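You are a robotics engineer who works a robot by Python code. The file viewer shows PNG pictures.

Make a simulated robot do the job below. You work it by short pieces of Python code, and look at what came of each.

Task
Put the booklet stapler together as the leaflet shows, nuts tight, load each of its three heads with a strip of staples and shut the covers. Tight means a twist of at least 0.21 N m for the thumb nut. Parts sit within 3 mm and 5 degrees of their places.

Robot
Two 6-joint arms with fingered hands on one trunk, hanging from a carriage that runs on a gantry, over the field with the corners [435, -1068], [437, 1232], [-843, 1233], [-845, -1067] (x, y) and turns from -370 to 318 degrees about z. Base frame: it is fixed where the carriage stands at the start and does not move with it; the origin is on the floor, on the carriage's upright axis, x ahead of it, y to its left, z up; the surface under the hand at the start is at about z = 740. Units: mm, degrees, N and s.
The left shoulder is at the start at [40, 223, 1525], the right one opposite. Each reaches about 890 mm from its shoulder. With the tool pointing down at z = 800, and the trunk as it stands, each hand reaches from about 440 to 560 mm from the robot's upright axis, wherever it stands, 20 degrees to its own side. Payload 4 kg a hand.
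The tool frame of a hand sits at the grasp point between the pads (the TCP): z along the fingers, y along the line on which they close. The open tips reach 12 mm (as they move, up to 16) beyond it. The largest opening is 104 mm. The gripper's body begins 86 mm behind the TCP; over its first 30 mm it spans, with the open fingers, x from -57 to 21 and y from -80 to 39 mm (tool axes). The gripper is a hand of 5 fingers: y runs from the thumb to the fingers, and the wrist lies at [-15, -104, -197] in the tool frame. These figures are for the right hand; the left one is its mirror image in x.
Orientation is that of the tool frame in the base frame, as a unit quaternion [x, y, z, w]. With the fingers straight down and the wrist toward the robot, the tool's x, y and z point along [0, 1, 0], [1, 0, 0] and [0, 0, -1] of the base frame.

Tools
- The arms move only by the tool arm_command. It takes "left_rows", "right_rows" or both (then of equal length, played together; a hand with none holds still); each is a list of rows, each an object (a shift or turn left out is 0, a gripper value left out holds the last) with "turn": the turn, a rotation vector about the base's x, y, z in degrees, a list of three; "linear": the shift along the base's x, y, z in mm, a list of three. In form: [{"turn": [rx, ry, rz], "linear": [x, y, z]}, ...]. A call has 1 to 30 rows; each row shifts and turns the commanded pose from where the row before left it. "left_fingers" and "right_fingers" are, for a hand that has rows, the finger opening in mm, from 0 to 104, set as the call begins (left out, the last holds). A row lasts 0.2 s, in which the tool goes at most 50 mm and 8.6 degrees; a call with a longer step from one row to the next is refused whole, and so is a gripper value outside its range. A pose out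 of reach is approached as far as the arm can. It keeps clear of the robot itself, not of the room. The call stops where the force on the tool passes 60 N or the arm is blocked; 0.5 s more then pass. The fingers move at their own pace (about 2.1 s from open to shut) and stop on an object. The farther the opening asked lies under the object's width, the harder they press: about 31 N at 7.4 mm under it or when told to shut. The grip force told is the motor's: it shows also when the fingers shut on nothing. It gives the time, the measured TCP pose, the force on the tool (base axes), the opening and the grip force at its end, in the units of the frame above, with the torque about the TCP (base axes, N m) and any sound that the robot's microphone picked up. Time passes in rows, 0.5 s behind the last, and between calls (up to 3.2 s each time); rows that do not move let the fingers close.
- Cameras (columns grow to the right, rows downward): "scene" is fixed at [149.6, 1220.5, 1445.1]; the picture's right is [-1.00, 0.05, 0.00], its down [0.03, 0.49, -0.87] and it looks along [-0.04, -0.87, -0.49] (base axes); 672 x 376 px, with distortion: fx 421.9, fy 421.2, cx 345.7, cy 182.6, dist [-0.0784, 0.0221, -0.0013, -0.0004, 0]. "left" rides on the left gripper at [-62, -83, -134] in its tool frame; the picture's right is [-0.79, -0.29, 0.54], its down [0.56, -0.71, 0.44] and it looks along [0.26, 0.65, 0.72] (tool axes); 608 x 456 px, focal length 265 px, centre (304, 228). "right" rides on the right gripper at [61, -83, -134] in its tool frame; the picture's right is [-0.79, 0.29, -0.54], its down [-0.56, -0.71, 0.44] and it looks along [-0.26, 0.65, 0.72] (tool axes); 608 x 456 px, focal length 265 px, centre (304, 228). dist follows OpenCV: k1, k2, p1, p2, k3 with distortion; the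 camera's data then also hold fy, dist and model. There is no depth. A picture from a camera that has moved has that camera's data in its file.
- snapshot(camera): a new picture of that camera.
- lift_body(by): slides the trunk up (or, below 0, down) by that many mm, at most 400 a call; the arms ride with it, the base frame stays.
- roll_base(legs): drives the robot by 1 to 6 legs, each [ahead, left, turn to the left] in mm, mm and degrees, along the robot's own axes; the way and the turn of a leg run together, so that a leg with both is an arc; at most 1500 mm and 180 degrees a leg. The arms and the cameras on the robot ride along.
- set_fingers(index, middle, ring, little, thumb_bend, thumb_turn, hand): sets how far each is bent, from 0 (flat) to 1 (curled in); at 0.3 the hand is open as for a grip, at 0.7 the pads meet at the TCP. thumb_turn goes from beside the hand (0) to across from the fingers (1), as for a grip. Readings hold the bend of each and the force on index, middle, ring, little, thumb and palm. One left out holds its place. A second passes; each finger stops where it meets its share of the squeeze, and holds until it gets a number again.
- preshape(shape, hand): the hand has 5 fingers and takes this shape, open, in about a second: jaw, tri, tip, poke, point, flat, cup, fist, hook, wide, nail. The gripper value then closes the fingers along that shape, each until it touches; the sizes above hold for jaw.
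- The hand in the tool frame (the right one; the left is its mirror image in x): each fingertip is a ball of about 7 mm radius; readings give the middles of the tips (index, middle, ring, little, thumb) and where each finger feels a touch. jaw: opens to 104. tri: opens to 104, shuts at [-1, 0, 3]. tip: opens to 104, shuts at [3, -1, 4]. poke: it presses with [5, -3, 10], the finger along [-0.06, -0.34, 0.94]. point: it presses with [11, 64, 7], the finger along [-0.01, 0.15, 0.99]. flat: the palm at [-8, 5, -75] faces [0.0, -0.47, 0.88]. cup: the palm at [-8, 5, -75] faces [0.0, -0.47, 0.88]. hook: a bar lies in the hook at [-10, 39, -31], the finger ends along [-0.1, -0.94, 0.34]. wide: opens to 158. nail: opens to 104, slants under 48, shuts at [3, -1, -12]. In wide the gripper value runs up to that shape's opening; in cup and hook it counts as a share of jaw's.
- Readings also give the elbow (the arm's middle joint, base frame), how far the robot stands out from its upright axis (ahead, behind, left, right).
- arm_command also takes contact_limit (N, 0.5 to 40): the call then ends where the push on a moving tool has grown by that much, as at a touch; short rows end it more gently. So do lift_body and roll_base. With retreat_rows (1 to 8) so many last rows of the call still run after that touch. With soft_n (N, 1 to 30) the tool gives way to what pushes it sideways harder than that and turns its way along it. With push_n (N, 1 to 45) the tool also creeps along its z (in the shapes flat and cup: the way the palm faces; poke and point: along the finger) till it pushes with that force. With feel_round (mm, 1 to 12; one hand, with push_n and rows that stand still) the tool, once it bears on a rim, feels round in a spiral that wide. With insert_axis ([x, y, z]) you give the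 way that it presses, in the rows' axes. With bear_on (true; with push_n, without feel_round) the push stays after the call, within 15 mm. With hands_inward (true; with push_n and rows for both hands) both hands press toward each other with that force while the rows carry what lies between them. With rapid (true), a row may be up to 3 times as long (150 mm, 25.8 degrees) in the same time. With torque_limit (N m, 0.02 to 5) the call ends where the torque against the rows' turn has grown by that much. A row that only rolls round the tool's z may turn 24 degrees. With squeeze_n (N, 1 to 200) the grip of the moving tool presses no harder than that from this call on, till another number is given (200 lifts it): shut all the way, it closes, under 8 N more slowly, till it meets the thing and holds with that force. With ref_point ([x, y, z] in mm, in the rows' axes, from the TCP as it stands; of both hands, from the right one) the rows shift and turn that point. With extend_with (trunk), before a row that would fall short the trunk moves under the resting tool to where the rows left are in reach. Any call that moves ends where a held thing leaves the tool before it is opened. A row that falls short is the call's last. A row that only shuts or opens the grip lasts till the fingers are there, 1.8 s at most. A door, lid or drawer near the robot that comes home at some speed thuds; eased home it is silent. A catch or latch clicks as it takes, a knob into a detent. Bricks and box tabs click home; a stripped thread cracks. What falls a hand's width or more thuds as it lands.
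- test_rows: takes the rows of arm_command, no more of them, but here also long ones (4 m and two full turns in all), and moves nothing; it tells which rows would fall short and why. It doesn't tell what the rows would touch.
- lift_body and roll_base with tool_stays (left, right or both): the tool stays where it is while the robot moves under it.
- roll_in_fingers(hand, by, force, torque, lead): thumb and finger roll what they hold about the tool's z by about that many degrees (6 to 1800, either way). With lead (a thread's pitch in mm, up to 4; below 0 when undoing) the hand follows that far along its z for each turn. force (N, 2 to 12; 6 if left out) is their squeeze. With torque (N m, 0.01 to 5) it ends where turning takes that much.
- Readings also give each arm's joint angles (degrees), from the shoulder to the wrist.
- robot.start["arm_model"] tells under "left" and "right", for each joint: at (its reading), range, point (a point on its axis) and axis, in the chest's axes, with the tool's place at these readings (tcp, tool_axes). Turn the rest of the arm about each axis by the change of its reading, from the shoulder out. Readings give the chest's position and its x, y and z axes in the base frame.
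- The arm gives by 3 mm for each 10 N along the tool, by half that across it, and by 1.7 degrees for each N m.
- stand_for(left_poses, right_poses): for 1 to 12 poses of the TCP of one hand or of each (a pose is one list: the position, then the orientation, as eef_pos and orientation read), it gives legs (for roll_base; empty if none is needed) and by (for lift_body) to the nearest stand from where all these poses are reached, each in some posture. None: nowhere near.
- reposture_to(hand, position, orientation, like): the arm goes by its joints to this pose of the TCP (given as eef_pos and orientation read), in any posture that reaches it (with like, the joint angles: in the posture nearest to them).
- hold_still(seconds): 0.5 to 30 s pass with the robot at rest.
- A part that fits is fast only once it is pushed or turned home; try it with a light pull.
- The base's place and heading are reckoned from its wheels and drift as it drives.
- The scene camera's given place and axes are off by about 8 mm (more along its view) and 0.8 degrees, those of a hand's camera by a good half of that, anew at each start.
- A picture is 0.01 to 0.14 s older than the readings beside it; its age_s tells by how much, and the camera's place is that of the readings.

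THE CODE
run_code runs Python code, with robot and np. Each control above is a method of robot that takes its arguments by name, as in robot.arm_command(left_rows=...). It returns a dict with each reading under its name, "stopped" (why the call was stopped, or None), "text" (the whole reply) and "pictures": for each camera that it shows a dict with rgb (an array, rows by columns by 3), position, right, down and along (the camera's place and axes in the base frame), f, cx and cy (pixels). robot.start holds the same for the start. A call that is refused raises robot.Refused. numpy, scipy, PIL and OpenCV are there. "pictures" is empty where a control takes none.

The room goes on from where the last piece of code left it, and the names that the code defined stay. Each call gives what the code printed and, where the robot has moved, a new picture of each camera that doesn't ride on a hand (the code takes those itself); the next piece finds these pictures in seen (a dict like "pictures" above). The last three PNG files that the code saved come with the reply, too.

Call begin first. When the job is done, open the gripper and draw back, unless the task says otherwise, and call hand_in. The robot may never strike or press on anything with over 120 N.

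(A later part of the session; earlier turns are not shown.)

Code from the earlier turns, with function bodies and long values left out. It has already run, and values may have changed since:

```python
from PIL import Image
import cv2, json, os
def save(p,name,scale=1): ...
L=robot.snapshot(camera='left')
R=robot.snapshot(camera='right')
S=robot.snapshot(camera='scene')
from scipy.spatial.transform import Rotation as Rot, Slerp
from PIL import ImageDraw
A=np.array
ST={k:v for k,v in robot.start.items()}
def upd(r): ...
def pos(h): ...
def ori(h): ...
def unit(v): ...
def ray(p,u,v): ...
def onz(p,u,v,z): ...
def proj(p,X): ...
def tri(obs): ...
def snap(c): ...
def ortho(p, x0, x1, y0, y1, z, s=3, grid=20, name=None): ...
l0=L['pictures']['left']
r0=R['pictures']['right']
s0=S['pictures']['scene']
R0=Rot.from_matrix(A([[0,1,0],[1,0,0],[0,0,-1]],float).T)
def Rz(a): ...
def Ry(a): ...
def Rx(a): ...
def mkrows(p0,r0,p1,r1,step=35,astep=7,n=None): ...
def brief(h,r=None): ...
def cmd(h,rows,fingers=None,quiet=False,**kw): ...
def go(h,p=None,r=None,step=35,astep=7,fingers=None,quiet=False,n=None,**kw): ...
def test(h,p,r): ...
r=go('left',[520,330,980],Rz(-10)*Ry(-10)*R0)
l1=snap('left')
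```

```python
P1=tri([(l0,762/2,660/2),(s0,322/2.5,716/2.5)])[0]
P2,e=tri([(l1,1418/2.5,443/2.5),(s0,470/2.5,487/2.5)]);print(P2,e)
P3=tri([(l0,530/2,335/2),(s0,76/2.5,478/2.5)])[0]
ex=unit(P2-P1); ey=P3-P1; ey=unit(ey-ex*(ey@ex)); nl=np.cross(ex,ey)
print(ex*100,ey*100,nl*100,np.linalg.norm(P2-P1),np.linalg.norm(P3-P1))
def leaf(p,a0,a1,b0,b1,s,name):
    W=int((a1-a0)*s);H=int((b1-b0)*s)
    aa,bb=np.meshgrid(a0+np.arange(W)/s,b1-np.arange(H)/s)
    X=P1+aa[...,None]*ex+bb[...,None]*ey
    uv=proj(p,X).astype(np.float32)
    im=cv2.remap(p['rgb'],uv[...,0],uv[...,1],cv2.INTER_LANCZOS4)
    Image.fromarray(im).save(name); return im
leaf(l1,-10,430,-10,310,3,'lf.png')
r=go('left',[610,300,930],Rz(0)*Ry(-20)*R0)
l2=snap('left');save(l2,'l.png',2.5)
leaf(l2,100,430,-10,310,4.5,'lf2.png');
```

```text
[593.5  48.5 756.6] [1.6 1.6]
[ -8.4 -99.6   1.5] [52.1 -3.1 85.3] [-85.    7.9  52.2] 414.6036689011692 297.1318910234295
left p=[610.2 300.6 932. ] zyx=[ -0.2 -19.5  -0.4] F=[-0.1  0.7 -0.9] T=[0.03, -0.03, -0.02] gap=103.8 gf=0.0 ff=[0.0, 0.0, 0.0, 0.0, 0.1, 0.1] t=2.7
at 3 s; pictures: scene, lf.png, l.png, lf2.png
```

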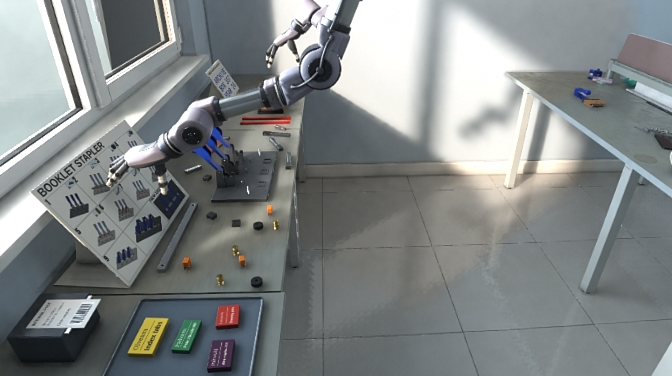

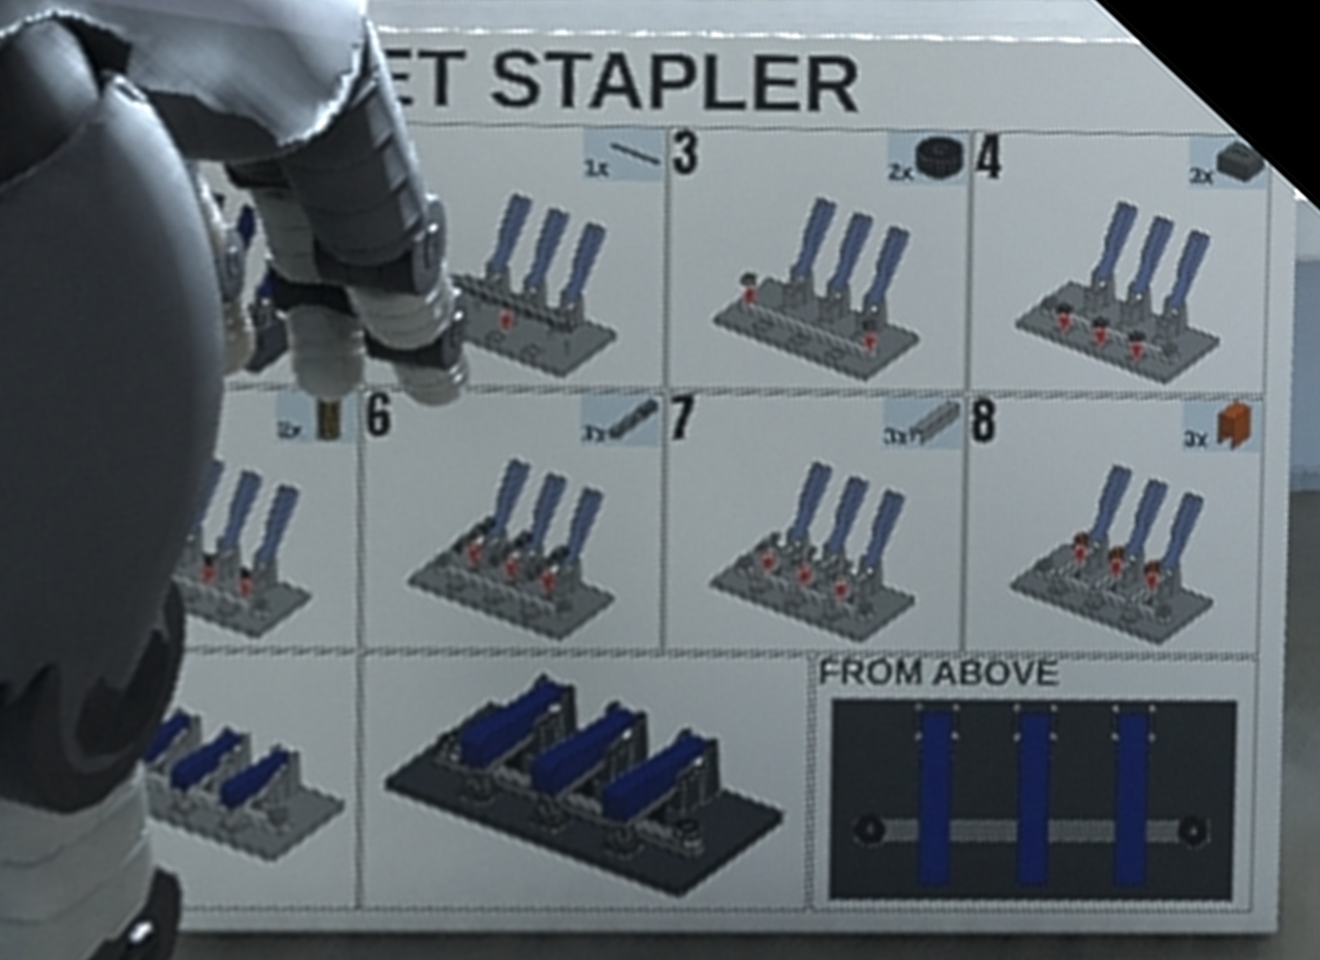

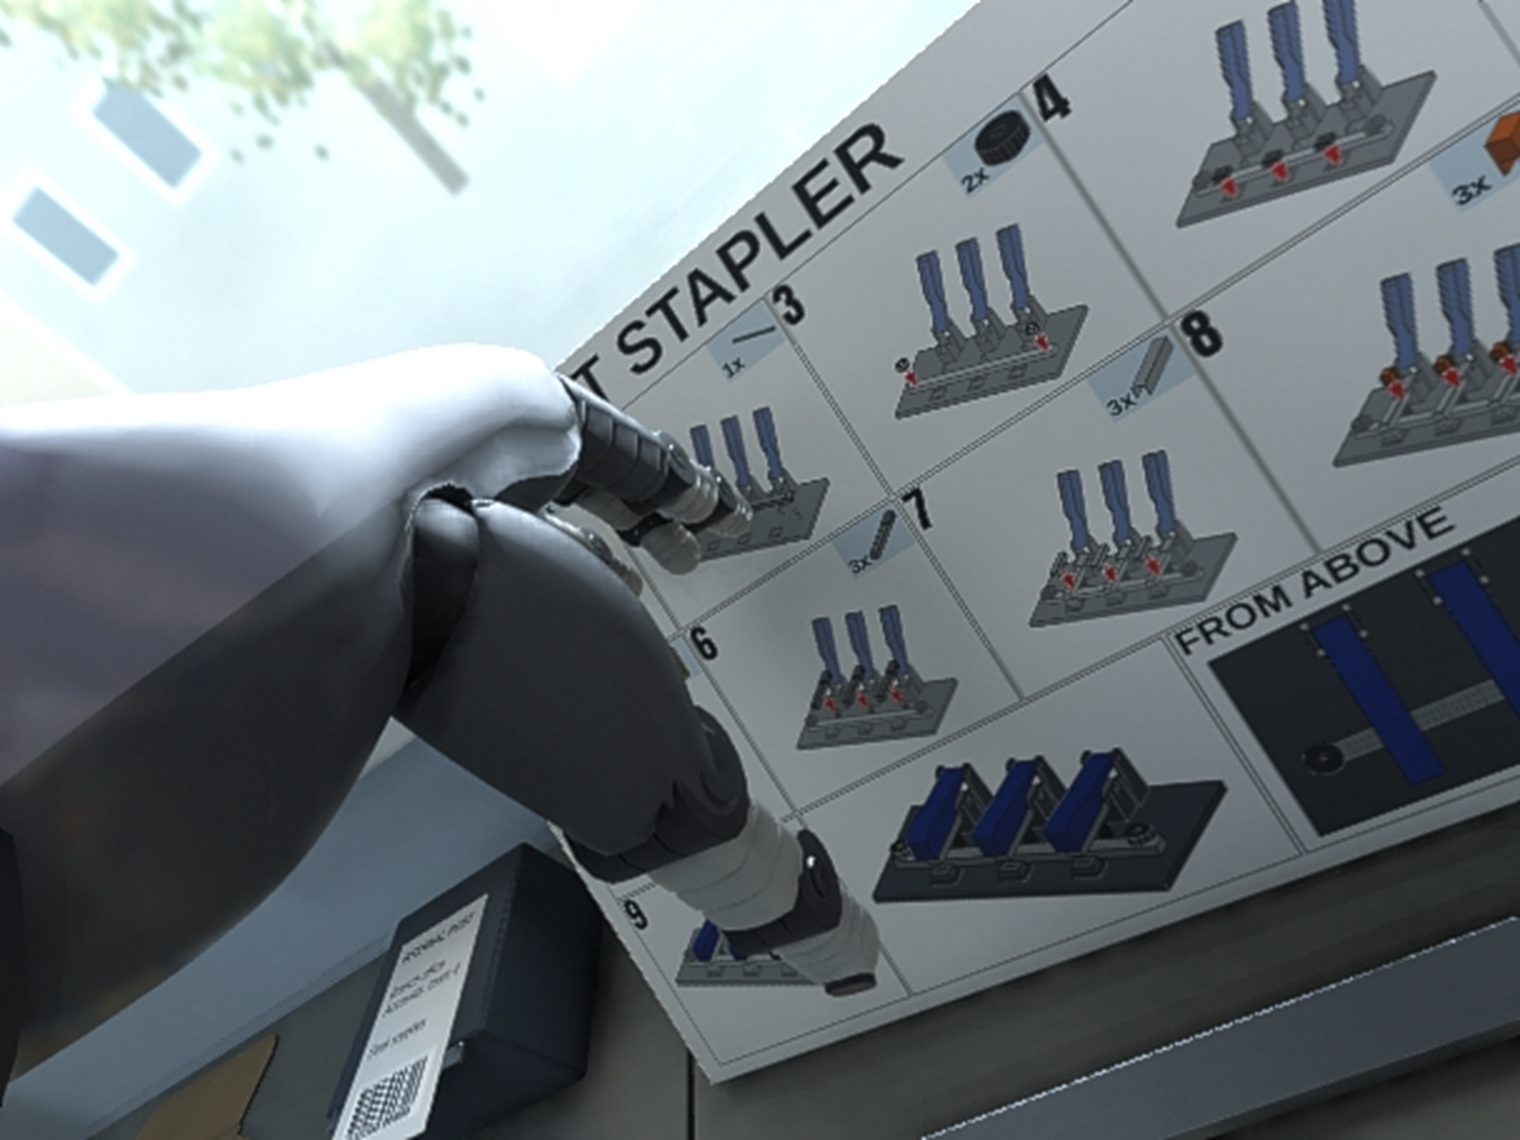

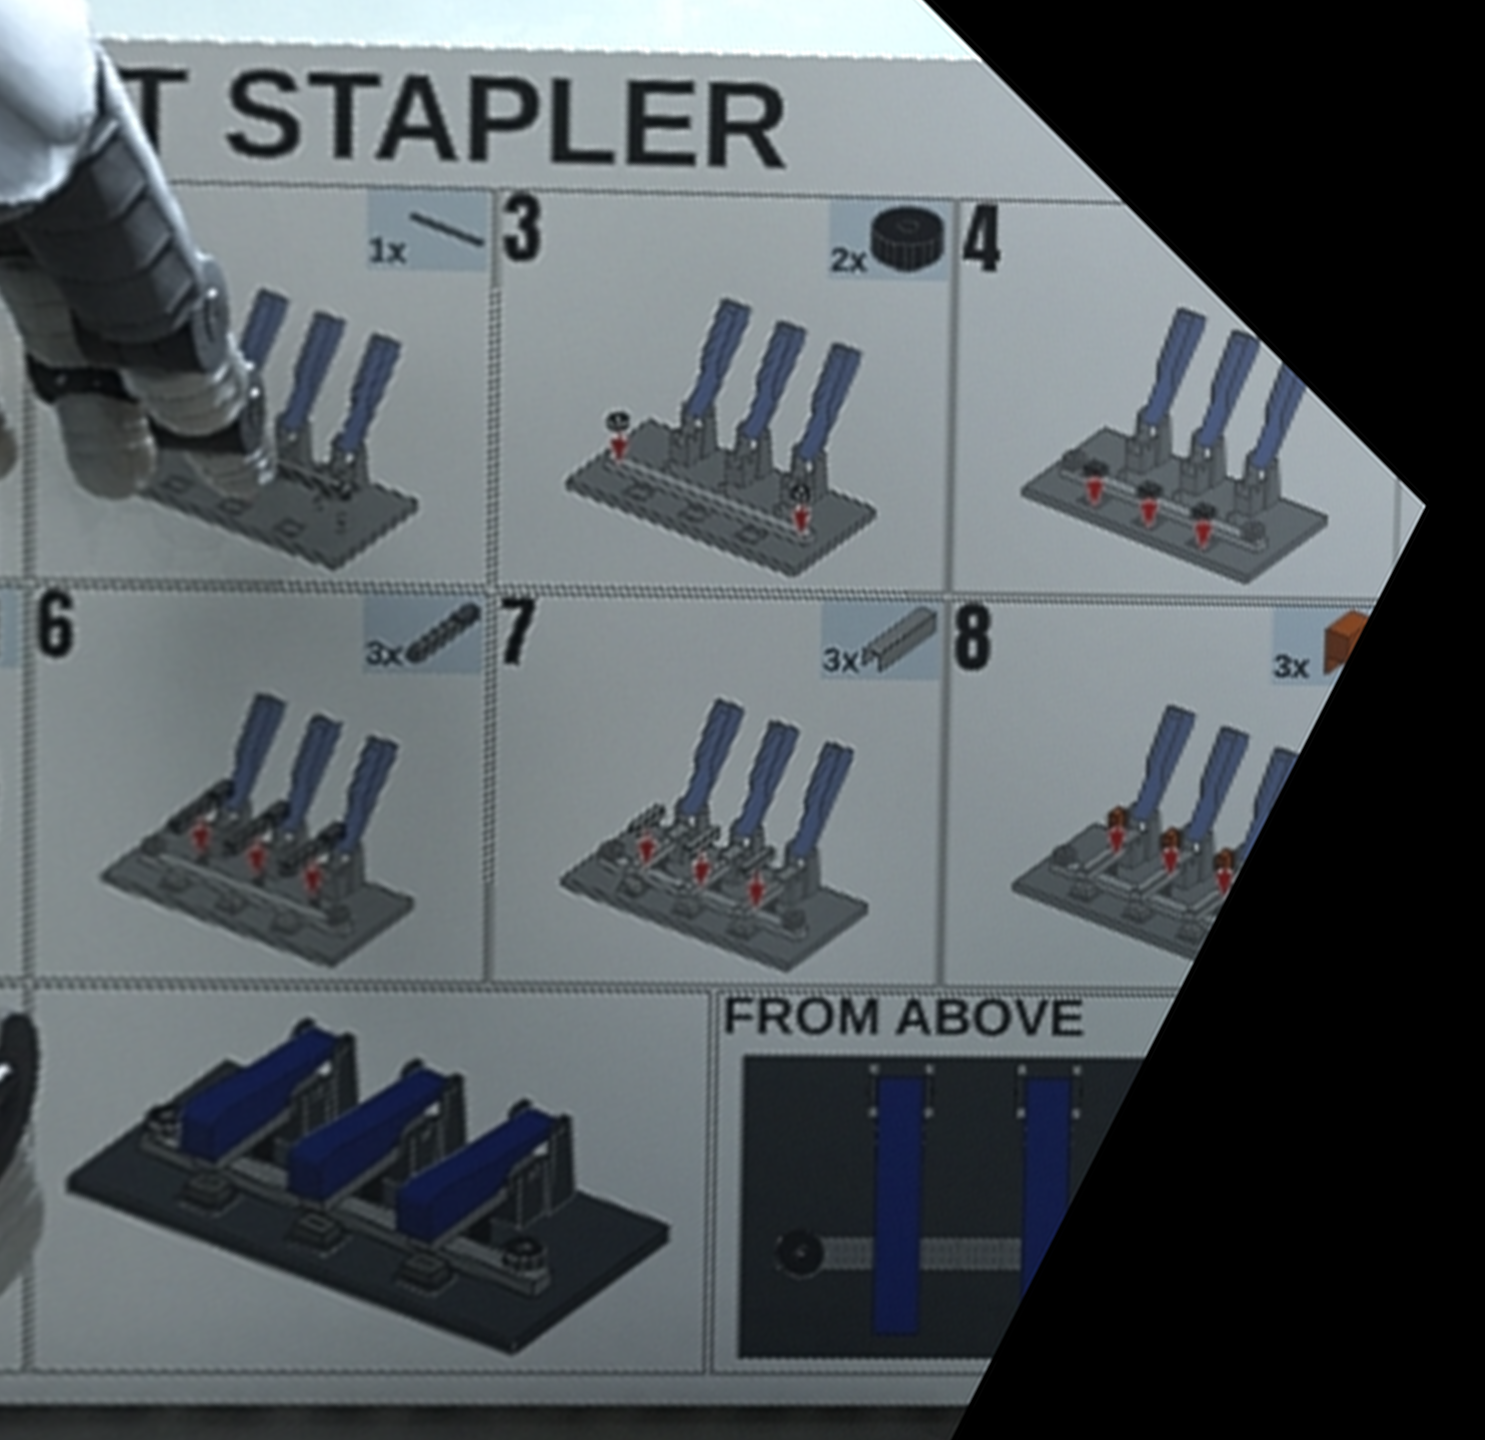

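```python
CAM={'left':A([-62,-83,-134.]),'right':A([61,-83,-134.])}
def leafpose(a,b,Rt,D=150,uv=(480,170)):
    # camera at distance D from the leaflet point along the ray of pixel uv
    Rc=l0 ; Rl=Rot.from_quat(robot.start['left_orientation'])
    d=Rl.inv().apply(ray(l0,*uv)[1])
    X=P1+a*ex+b*ey
    c=X-D*Rt.apply(d)
    p=c-Rt.apply(CAM['left'])
    pts=A([[-11,57,3],[10,59,4],[31,59,0],[55,55,-18],[0,-60,2],[-62,-83,-134],[-24,74,11]])
    cl=(p+Rt.apply(pts)-P1)@nl
    return p,cl,(p+Rt.apply(pts))[:,2].min()
Rt=Rz(55)*Ry(-20)*R0
for ab in[(150,215),(60,130),(160,130),(260,130),(360,130),(360,215),(180,55)]:
    p,cl,zm=leafpose(*ab,Rt,170);print(ab,p,cl,zm,test('left',p,Rt)[:200])
```

```text
(150, 215) [630.8 369.9 938.1] [ 65.9  80.4  98.5 128.6 100.3 145.6  47.5] 915.6832988024315 every row is in reach
left fingertips at the last pose, as now bent (base frame): [[671.0, 410.0, 955.0], [655.0, 423.0, 954.0], [637.0, 434.0, 958.0], [612.0, 439.0, 974.0], [599.0, 326.0, 915.0]]
(60, 130) [594.1 462.2 864.2] [ 65.9  80.4  98.5 128.6 100.3 145.6  47.5] 841.81061317829 left hand would fall short: row 2, 5, 6 (row 2: the arm can't take that pose from this posture; short by 26.0 mm and 8.0 degrees; the last pose is in reach with the trunk moved by -100.0 mm; with exte
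(160, 130) [585.7 362.5 865.7] [ 65.9  80.4  98.5 128.6 100.3 145.6  47.5] 843.3205136235736 left hand would fall short: row 6 (row 6: joint 3 at its end (1 is at the shoulder); short by 14.0 mm and 9.0 degrees; the last pose is in reach with the trunk moved by -100.0 mm; with extend_with the
(260, 130) [577.4 262.9 867.2] [ 65.9  80.4  98.5 128.6 100.3 145.6  47.5] 844.8304140688572 left hand would fall short: row 6 (row 6: joint 3 at its end (1 is at the shoulder); short by 11.0 mm and 7.0 degrees; the last pose is in reach with the trunk moved by -100.0 mm; with extend_with the
(360, 130) [569.  163.3 868.7] [ 65.9  80.4  98.5 128.6 100.3 145.6  47.5] 846.3403145141408 left hand would fall short: row 5, 6 (row 5: joint 3 at its end (1 is at the shoulder); short by 4.0 mm and 1.0 degrees; no clear posture reaches the last pose from here; with extend_with the robot lo
(360, 215) [613.3 160.6 941.3] [ 65.9  80.4  98.5 128.6 100.3 145.6  47.5] 918.854089737527 left hand would fall short: row 6 (row 6: joint 3 at its end (1 is at the shoulder); short by 7.0 mm and 3.0 degrees; another posture of the arm reaches the last pose; with extend_with the robot looks
(180, 55) [545.  344.9 802. ] [ 65.9  80.4  98.5 128.6 100.3 145.6  47.5] 779.6397508684661 left hand would fall short: row 1, 2, 3, 5, 6 (row 1: the arm can't take that pose from this posture; short by 4.0 mm and 1.0 degrees; the last pose is in reach with the trunk moved by -100.0 mm; with
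at 3 s; pictures: scene
```

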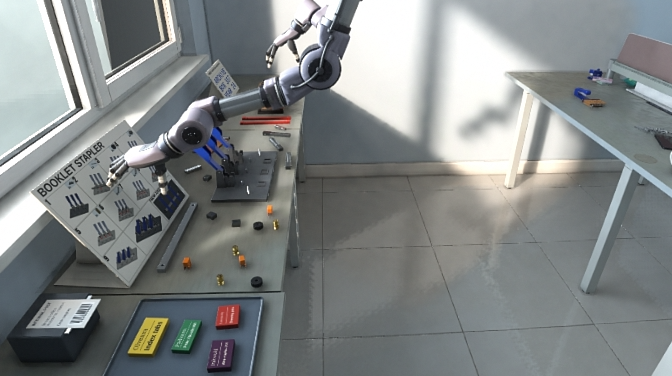

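```python
ims={}
p,cl,zm=leafpose(150,215,Rt,150)
go('left',p+nl*30,Rt);go('left',p,Rt)
ims['a']=snap('left')
leaf(ims['a'],100,215,165,275,10,'lf.png')
r=upd(robot.lift_body(by=-100,tool_stays='left'));brief('left');brief('right')
p,cl,zm=leafpose(60,130,Rt,150);print(test('left',p,Rt)[:100])
go('left',p,Rt)
ims['b']=snap('left')
leaf(ims['b'],0,130,20,190,8,'lf2.png')
p,cl,zm=leafpose(160,130,Rt,150);print(test('left',p,Rt)[:100])
go('left',p,Rt)
ims['c']=snap('left')
leaf(ims['c'],100,225,75,185,10,'lf3.png');
```

```text
left p=[619.6 381.7 942.6] zyx=[ 56.6 -11.1  16.7] F=[ 0.  -0.8  0. ] T=[-0.01, -0.03, -0.01] gap=103.8 gf=0.1 ff=[0.0, 0.0, 0.1, 0.0, 0.1, 0.0] t=4.7
left p=[631.7 377.7 934.2] zyx=[ 56.8 -11.6  16.8] F=[ 0.   0.5 -0.1] T=[0.01, 0.01, 0.0] gap=103.8 gf=0.0 ff=[0.0, 0.0, 0.0, 0.0, 0.0, 0.0] t=5.5
  !! off target by 15.1 0.4
left p=[631.7 378.  934.7] zyx=[ 56.8 -11.5  16.7] F=[ 0.   0.5 -0.2] T=[0.01, 0.01, -0.02] gap=103.8 gf=0.0 ff=[0.0, 0.0, 0.0, 0.0, 0.1, 0.0] t=7.5
right p=[ 303.1 -441.9  938.8] zyx=[ 0.2  0.2 -0. ] F=[0.3 0.3 0.1] T=[0.0, -0.03, 0.02] gap=103.5 gf=0.1 ff=[0.0, 0.0, 0.1, 0.0, 0.1, 0.1] t=7.5
every row is in reach
left fingertips at the last pose, as now bent (base frame): [[648.0, 512.0, 86
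left p=[608.8 472.6 851.7] zyx=[ 56.6 -11.   16.5] F=[ 0.1 -0.2  0.4] T=[-0.04, 0.04, -0.01] gap=103.8 gf=0.0 ff=[0.1, 0.0, 0.0, 0.1, 0.1, 0.0] t=8.8
every row is in reach
left fingertips at the last pose, as now bent (base frame): [[639.0, 410.0, 87
left p=[598.4 370.9 854.4] zyx=[ 56.9 -11.6  16.9] F=[ 0.2 -0.4  0. ] T=[-0.03, 0.02, 0.0] gap=103.8 gf=0.0 ff=[0.1, 0.0, 0.1, 0.0, 0.0, 0.0] t=9.8
at 10 s; pictures: scene, lf.png, lf2.png, lf3.png
```

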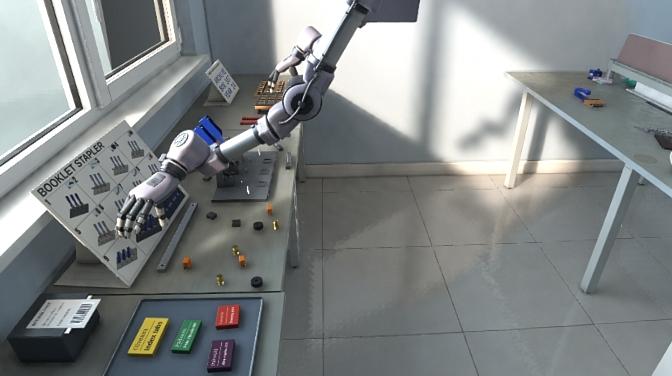

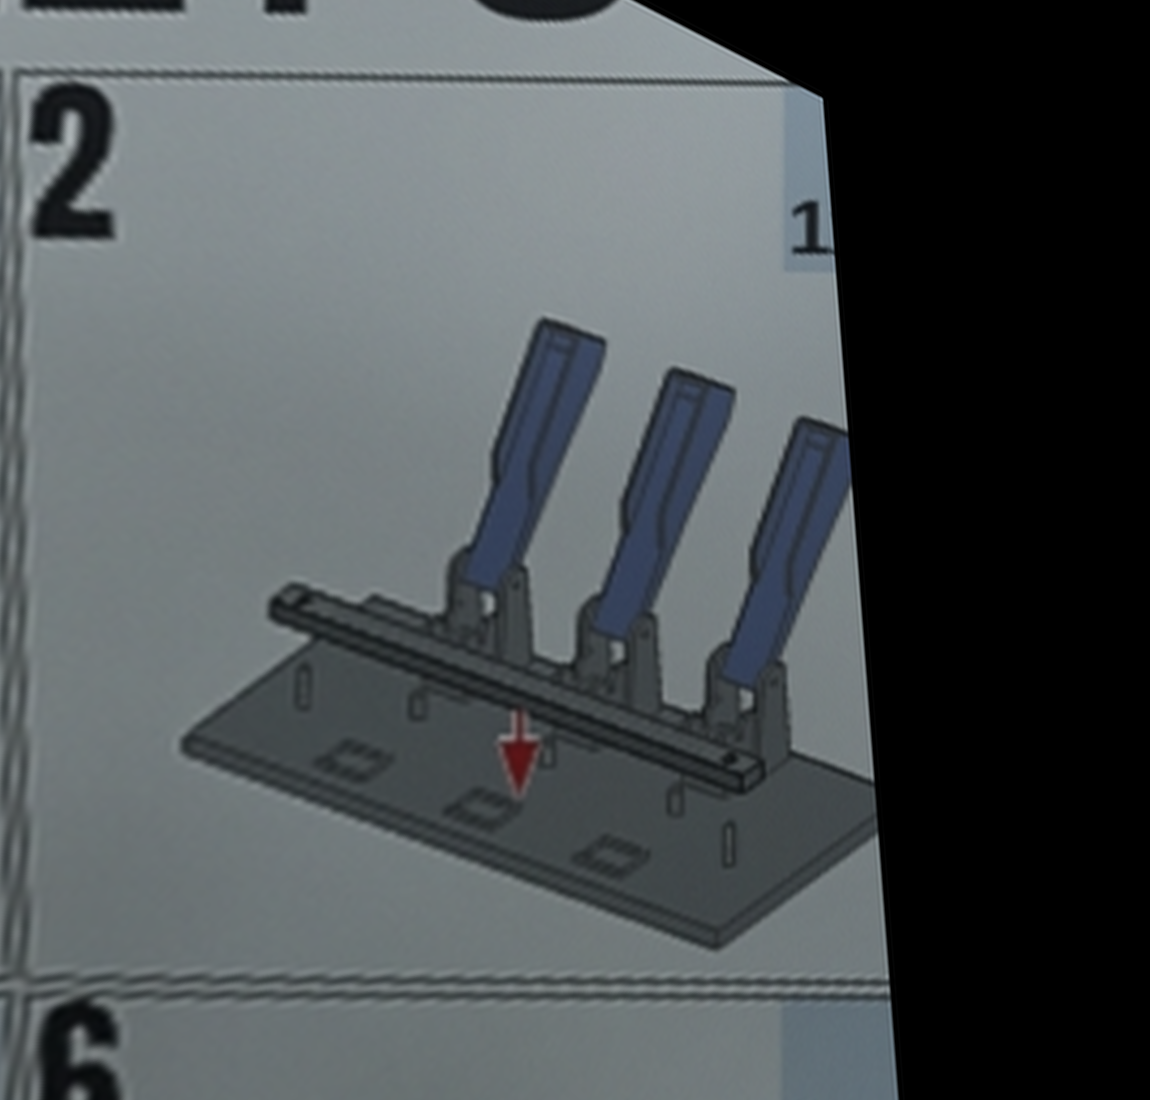

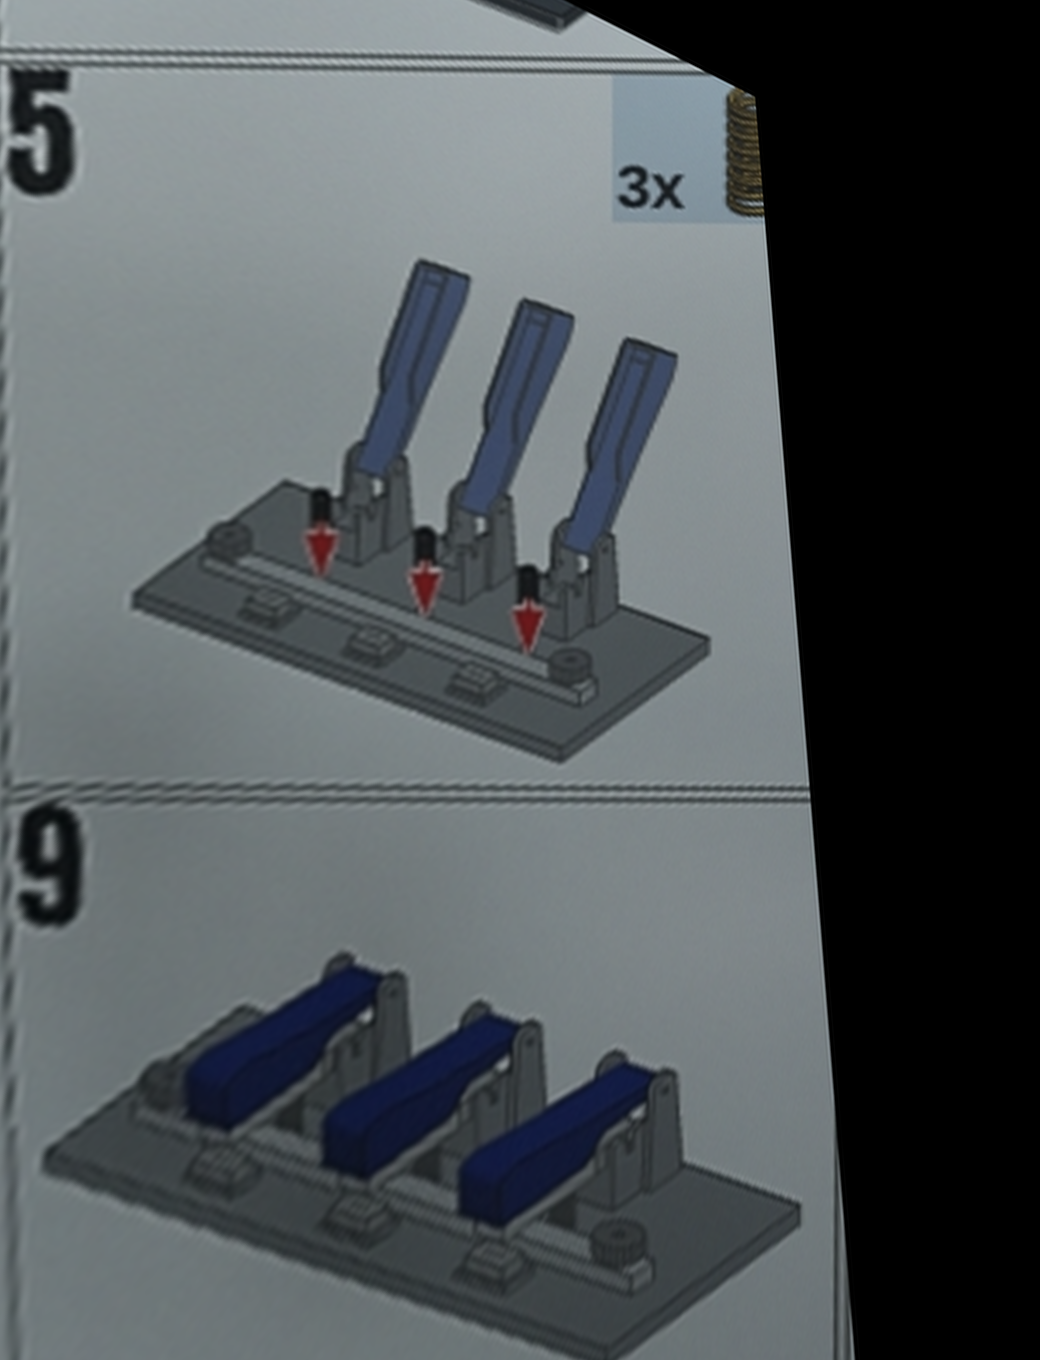

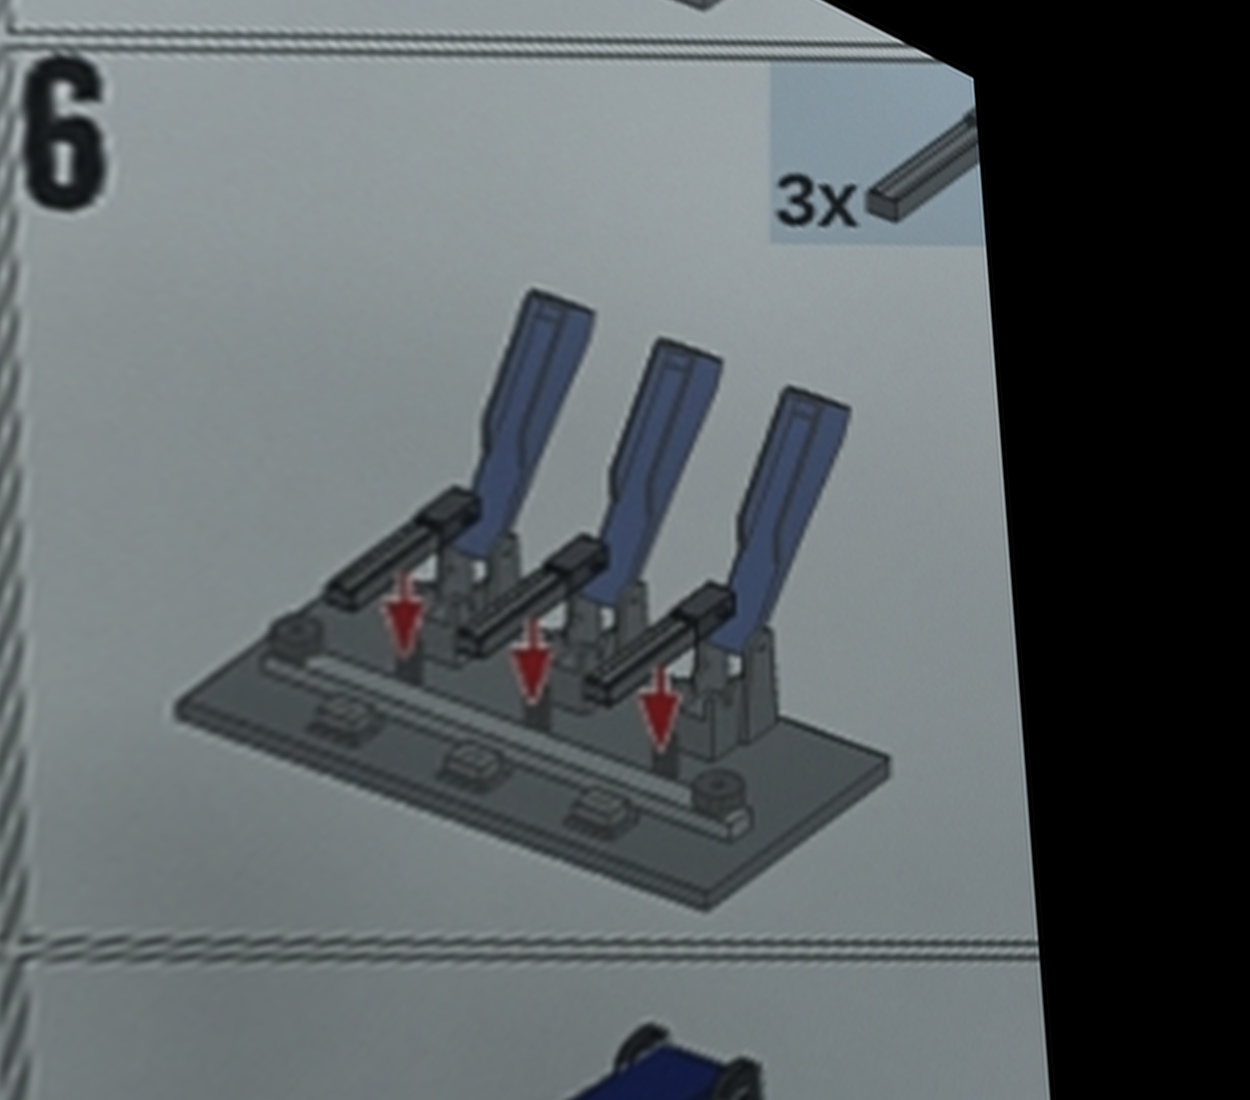

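```python
from scipy.optimize import least_squares
AM=robot.start['arm_model']
def fk(h,q,chest=None,cax=None):
    m=AM[h]; Rm=np.eye(3); t=np.zeros(3); pts=[]
    for i in range(7):
        ax=A(m['axis'][i]); pt=A(m['point'][i])
        pts.append(Rm@pt+t)
        if np.linalg.norm(ax)<.5: continue
        Ri=Rot.from_rotvec(unit(ax)*np.radians(q[i]-m['at'][i])).as_matrix()
        t=t+Rm@(pt-Ri@pt); Rm=Rm@Ri
    c=A(ST['chest position']) if chest is None else A(chest,float)
    C=A(ST['chest axes']).T if cax is None else cax
    return C@(Rm@A(m['tcp'])+t)+c, Rot.from_matrix(C@Rm@A(m['tool_axes']).T), A(pts)@C.T+c
IDX=[0,1,3,4,5,6]
def ik(h,p,r,q0=None,chest=None,cax=None):
    q0=A(ST[h+'_joint angles'] if q0 is None else q0,float); rg=A(AM[h]['range'])[IDX]
    def f(x):
        q=np.zeros(7);q[IDX]=x;P,Rr,_=fk(h,q,chest,cax)
        return np.r_[P-p,np.degrees((Rr*r.inv()).as_rotvec())*3]
    s=least_squares(f,np.clip(q0[IDX],rg[:,0]+.1,rg[:,1]-.1),bounds=(rg[:,0],rg[:,1]),max_nfev=60)
    q=np.zeros(7);q[IDX]=s.x
    return q,np.linalg.norm(s.fun),np.minimum(s.x-rg[:,0],rg[:,1]-s.x).min()
for h in('left','right'):
    P,Rr,pts=fk(h,ST[h+'_joint angles']);print(P,pos(h),np.degrees((Rr*ori(h).inv()).magnitude()),pts,ST[h+'_elbow'],ST[h+'_joint angles'])
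Rt=Rz(45)*Ry(-20)*R0
p,cl,zm=leafpose(262,135,Rt,155,(480,200));print(p,cl,test('left',p,Rt)[:100]); q=ik('left',p,Rt)[0];print(fk('left',q)[2],p+Rt.apply(CAM['left']))
go('left',p,Rt)
ims['d']=snap('left')
leaf(ims['d'],200,330,75,190,10,'lf3.png');
Rt=Rz(25)*Ry(-20)*R0
p,cl,zm=leafpose(362,135,Rt,165,(520,150));print(p,cl,test('left',p,Rt)[:100]); q=ik('left',p,Rt)[0];print(fk('left',q)[2],p+Rt.apply(CAM['left']))
print(tri([(r0,280/2,40/2),(s0,517/2.5,289/2.5)]))
```

```text
[597.5 369.9 852. ] [598.4 370.9 854.4] 0.17616493065293365 [[  40.1  151.7 1423.8]
 [  40.1  222.3 1423.8]
 [  80.7  222.  1329. ]
 [ 203.5  221.2 1119.5]
 [ 276.8  220.9 1046.6]
 [ 490.   241.8 1000.6]
 [ 516.4  279.7  970.9]] [204.0, 218.4, 1118.6] [23.2, -0.2, 0.0, 39.0, -70.1, -47.5, 99.4]
[ 302.8 -442.7  938.3] [ 302.9 -441.8  938.5] 0.1641643875351814 [[  40.1 -153.  1423.8]
 [  40.1 -223.7 1423.8]
 [  -0.1 -312.4 1389.4]
 [ -74.  -519.2 1286.1]
 [  -0.6 -503.4 1215. ]
 [ 198.5 -457.8 1135.6]
 [ 231.6 -457.8 1091.7]] [-71.9, -521.6, 1287.0] [-49.4, 59.2, 0.0, 117.3, 6.4, -29.3, 53.5]
[613.3 280.  873.3] [ 34.2  46.6  63.1  92.4  81.1 140.   14.6] every row is in reach
left fingertips at the last pose, as now bent (base frame): [[660.0, 312.0, 89
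[[  40.1  151.7 1423.8]
 [  40.1  222.3 1423.8]
 [  76.2  209.3 1328.1]
 [ 188.8  178.7 1115.1]
 [ 268.2  167.4 1049.9]
 [ 485.6  173.5 1022.9]
 [ 518.2  206.1  993. ]] [569.6 148.6 970.9]
left p=[613.6 280.6 873.4] zyx=[ 46.6 -13.8  14.4] F=[ 0.1  0.9 -0.5] T=[0.04, -0.01, 0.02] gap=103.8 gf=0.1 ff=[0.0, 0.1, 0.1, 0.1, 0.0, 0.0] t=10.8
[619.6 218.2 867.9] [ 13.1  20.4  32.4  58.1  78.7 164.7  -7.2] every row is in reach
left fingertips at the last pose, as now bent (base frame): [[674.0, 231.0, 88
[[  40.2  151.7 1423.8]
 [  40.2  222.3 1423.8]
 [  69.   205.9 1326.1]
 [ 165.4  167.3 1106.7]
 [ 245.7  153.8 1043. ]
 [ 463.2  161.8 1017.5]
 [ 505.   181.3  987.6]] [533.6 109.7 965.5]
(array([ 553.1, -163.4,  943.7]), array([2.7, 2.7]))
at 11 s; pictures: scene, lf3.png
```

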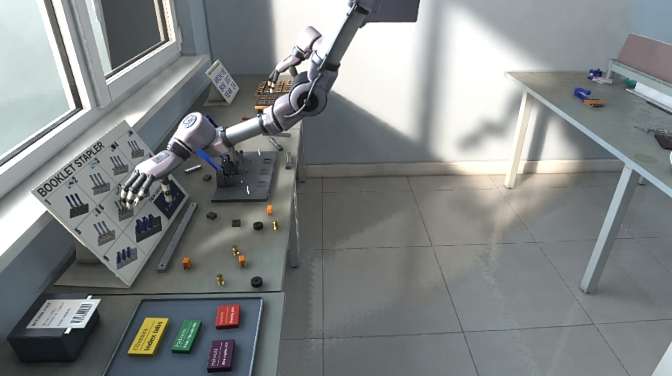

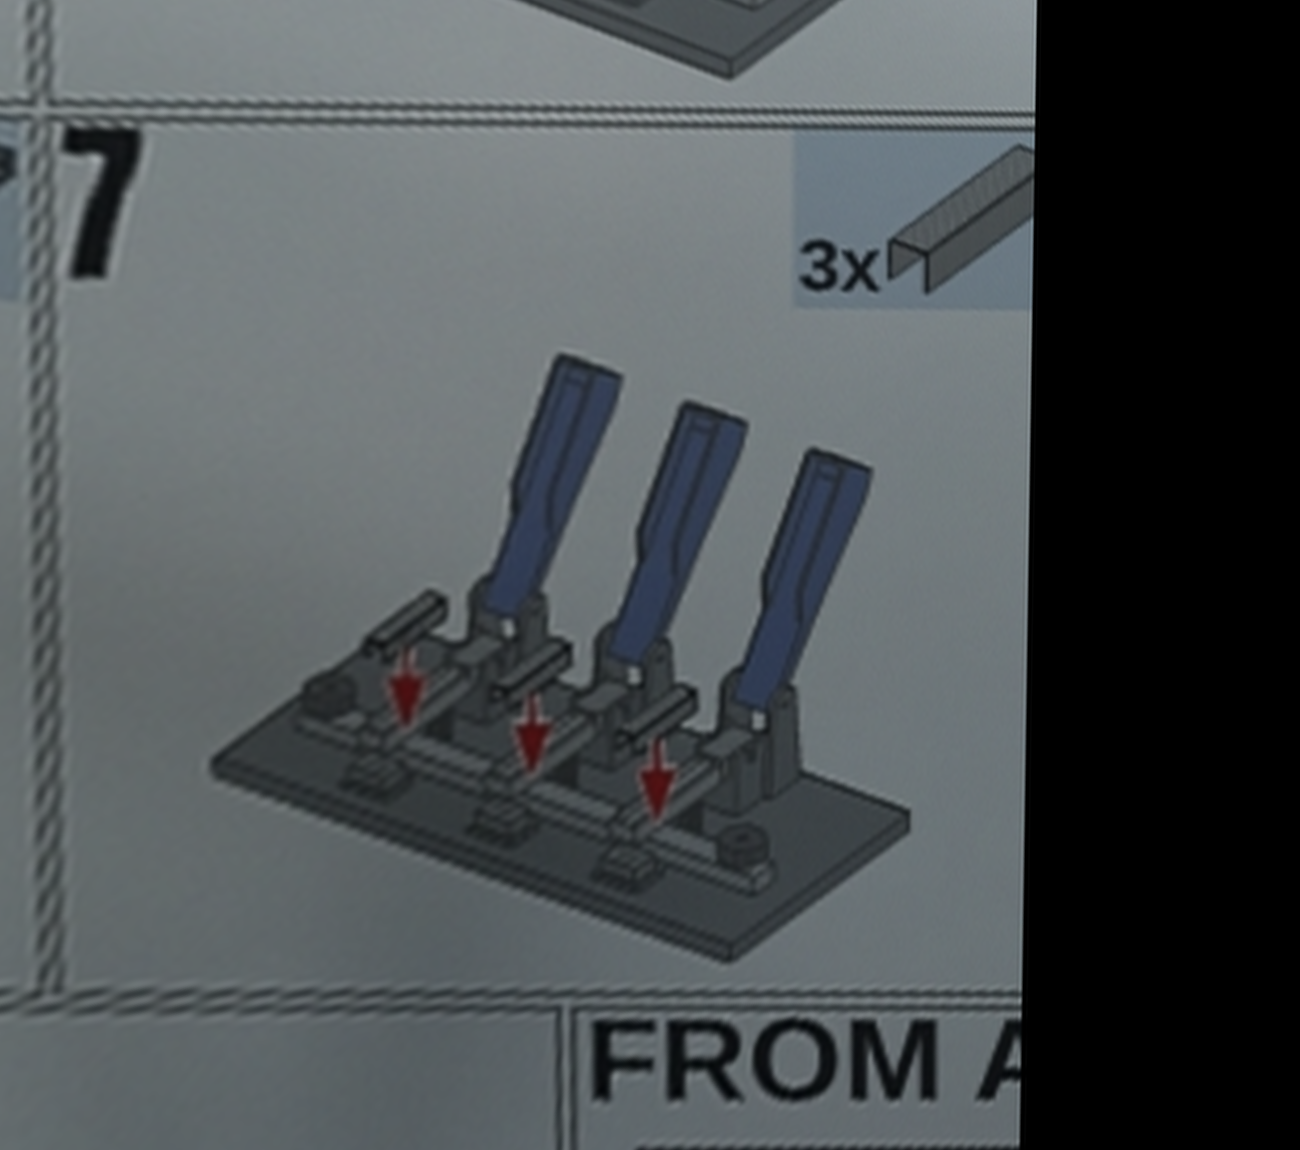

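```python
Rt=Rz(35)*Ry(-20)*R0
p,cl,zm=leafpose(375,140,Rt,185,(490,200));print(p,cl,test('left',p,Rt)[:30],p+Rt.apply(CAM['left']))
go('left',p,Rt)
ims['e']=snap('left')
leaf(ims['e'],305,425,75,190,10,'lf3.png');
p,cl,zm=leafpose(375,225,Rt,185,(490,200));print(p,cl,test('left',p,Rt)[:30],p+Rt.apply(CAM['left']))
go('left',p,Rt)
ims['f']=snap('left')
leaf(ims['f'],305,425,165,275,10,'lf2.png');
```

```text
[600.1 176.  900.3] [ 46.6  56.6  71.1  98.9 104.  176.7  26.4] left hand would fall short: ro [534.2  54.2 997.9]
left p=[607.4 236.  885.3] zyx=[ 42.6 -14.9  13.4] F=[0.3 0.8 0.2] T=[-0.02, 0.01, 0.02] gap=103.8 gf=0.0 ff=[0.0, 0.2, 0.0, 0.1, 0.0, 0.1] t=11.6
  !! off target by 62.3 5.8
[644.4 173.4 972.8] [ 46.6  56.6  71.1  98.9 104.  176.7  26.4] left hand would fall short: ro [ 578.5   51.6 1070.4]
left p=[607.7 234.7 885.5] zyx=[ 42.6 -14.9  13.4] F=[-0.2  0.  -0.5] T=[-0.01, -0.02, 0.0] gap=103.8 gf=0.1 ff=[0.1, 0.1, 0.0, 0.0, 0.0, 0.0] t=12.1
  !! off target by 112.8 5.8
at 12 s; pictures: scene, lf3.png, lf2.png
```

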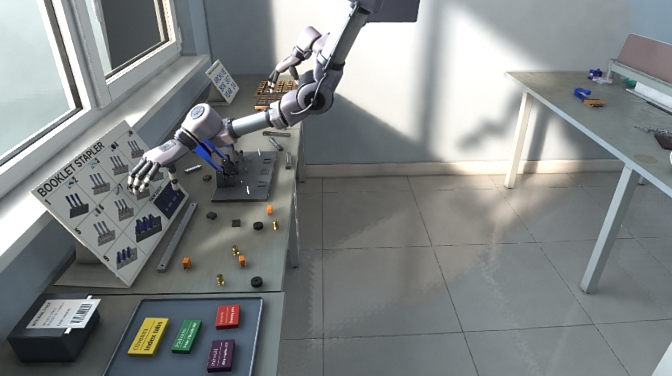

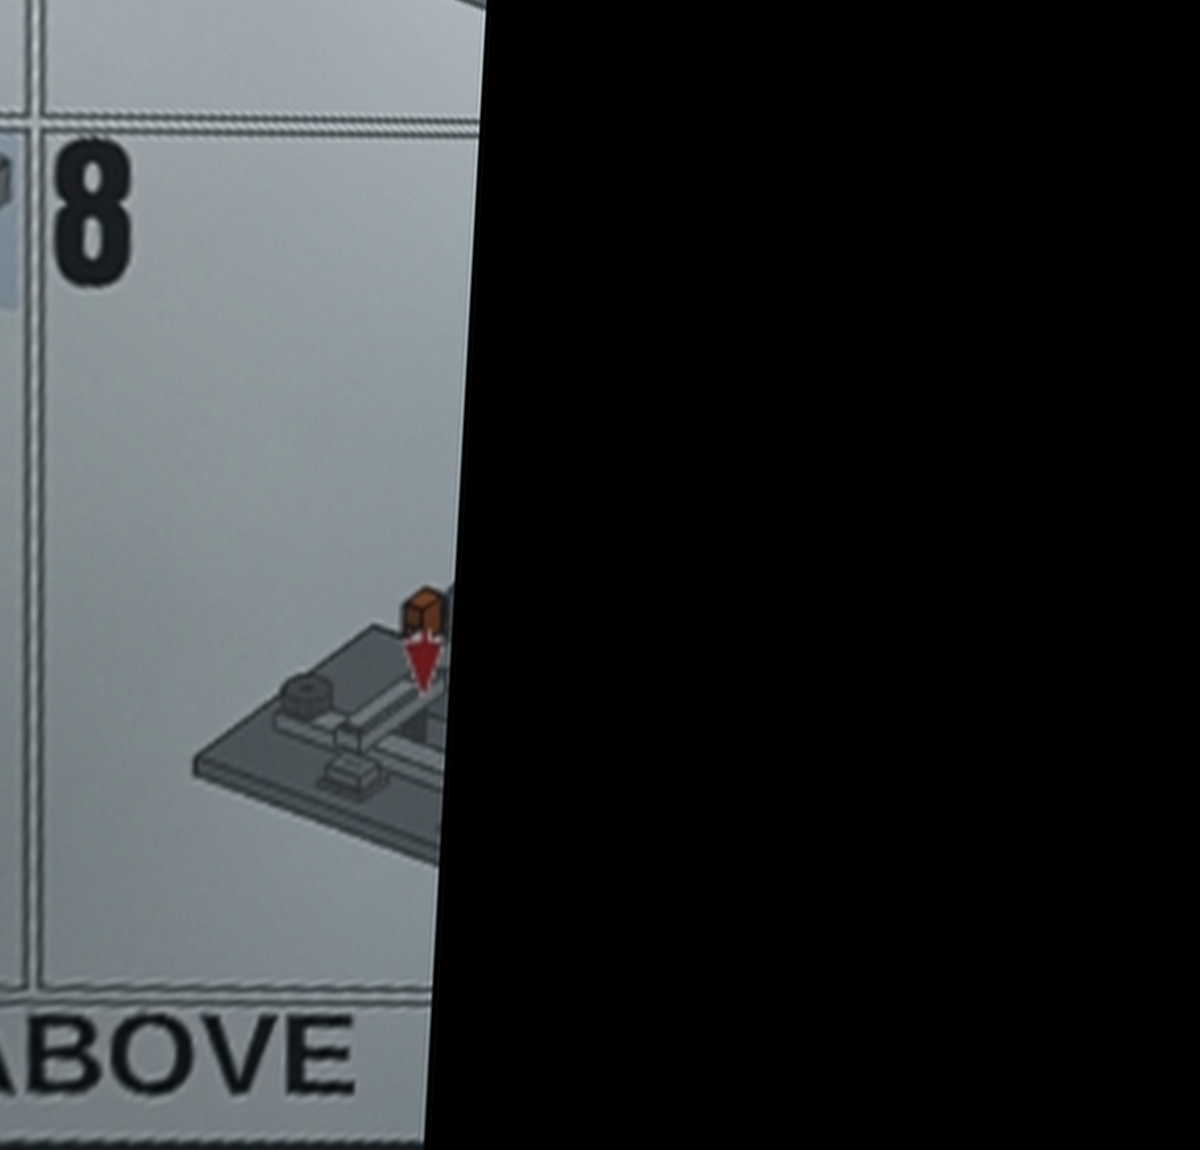

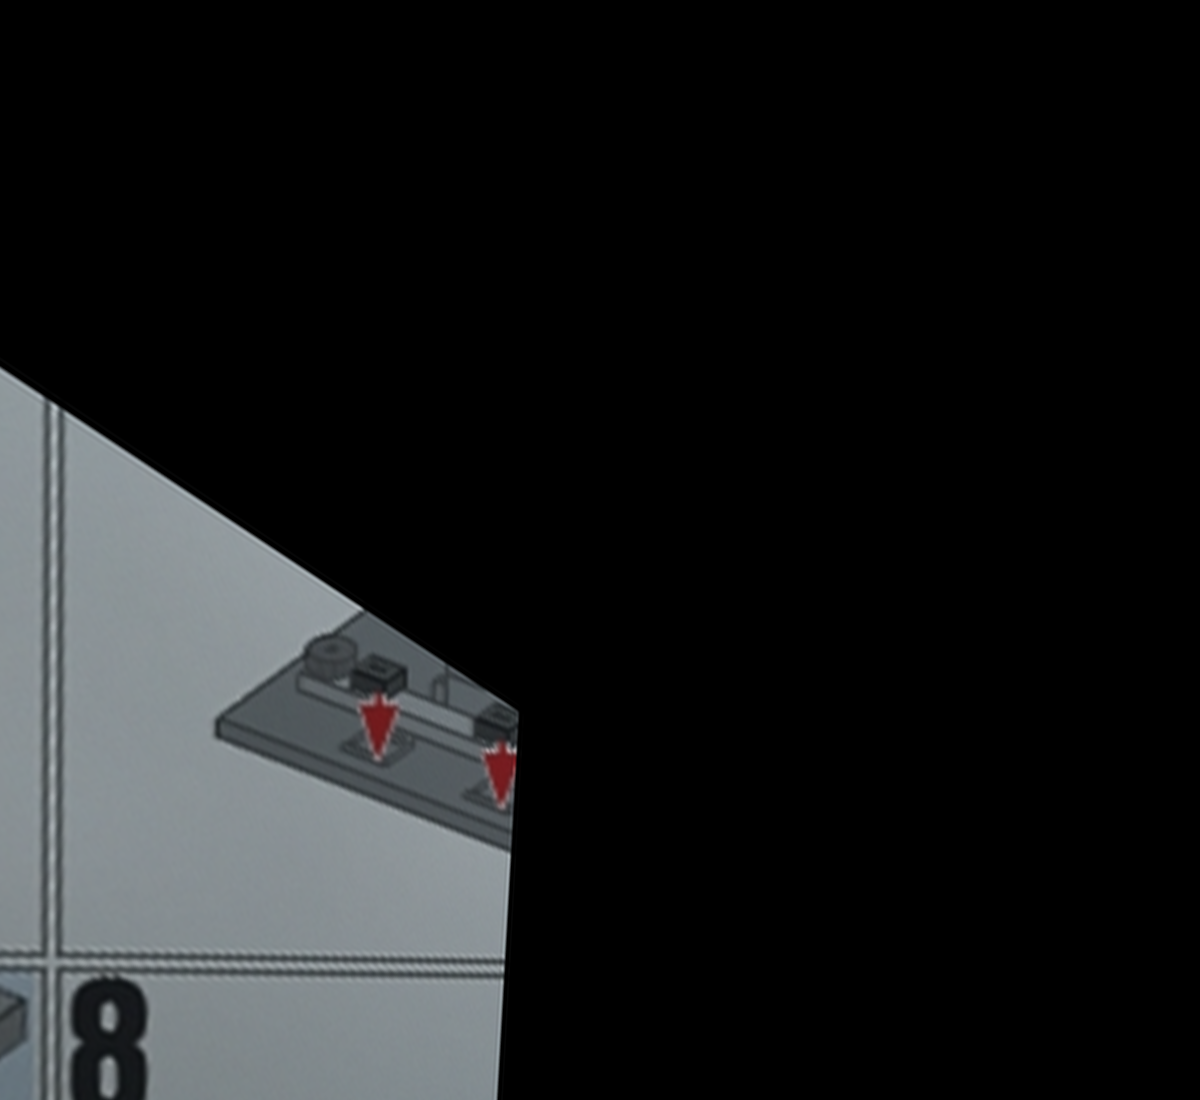

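```python
print(ST['text'][:600]); print(ST['left_joint angles'])
Rt=Rz(10)*Ry(-20)*R0
p=A([610,215,900.]);print(test('left',p,Rt)[:130], ik('left',p,Rt))
go('left',p,Rt)
ims['e']=snap('left')
leaf(ims['e'],305,425,75,275,7,'lf3.png');
```

```text
clock: 12.1
left_eef_pos: [607.7, 234.7, 885.5]
left_orientation: [0.41, 0.896, 0.158, 0.071]
left_force: [-0.2, 0.0, -0.5]
left_ft_torque: [-0.01, -0.02, 0.0]
left_finger_gap: 103.8
left_gripper_force: 0.1
left_shape: jaw
left_bend: [0.3, 0.3, 0.3, 0.3, 0.3, 0.98]
left_finger forces: [0.1, 0.1, 0.0, 0.0, 0.0, 0.0]
left_fingertips: [[-11.2, 57.5, 2.8], [10.1, 59.2, 4.3], [31.1, 59.4, 0.7], [54.6, 55.4, -18.5], [0.2, -59.2, 1.8]]
left_joint angles: [18.0, -11.5, 0.0, 52.0, -73.6, -45.1, 84.4]
left_elbow: [176.6, 154.7, 1112.9]
left hand out of reach, approached as far as the arm can: row 1 (row
[18.0, -11.5, 0.0, 52.0, -73.6, -45.1, 84.4]
every row is in reach
left fingertips at the last pose, as now bent (base frame): [[667.0, 215.0, 916.0], [665.0, 235.0, 916.0], [ (array([ 11.4,  -9.4,   0. ,  70.4, -33.5, -27.8,  29. ]), np.float64(3.4166060458821064e-13), np.float64(13.599568098245138))
left p=[609.5 214.7 899.3] zyx=[ 10.2 -19.7   3.7] F=[-0.6 -0.6  0.4] T=[0.03, 0.0, 0.02] gap=103.8 gf=0.0 ff=[0.0, 0.0, 0.0, 0.0, 0.0, 0.0] t=13.5
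at 13 s; pictures: scene, lf3.png
```

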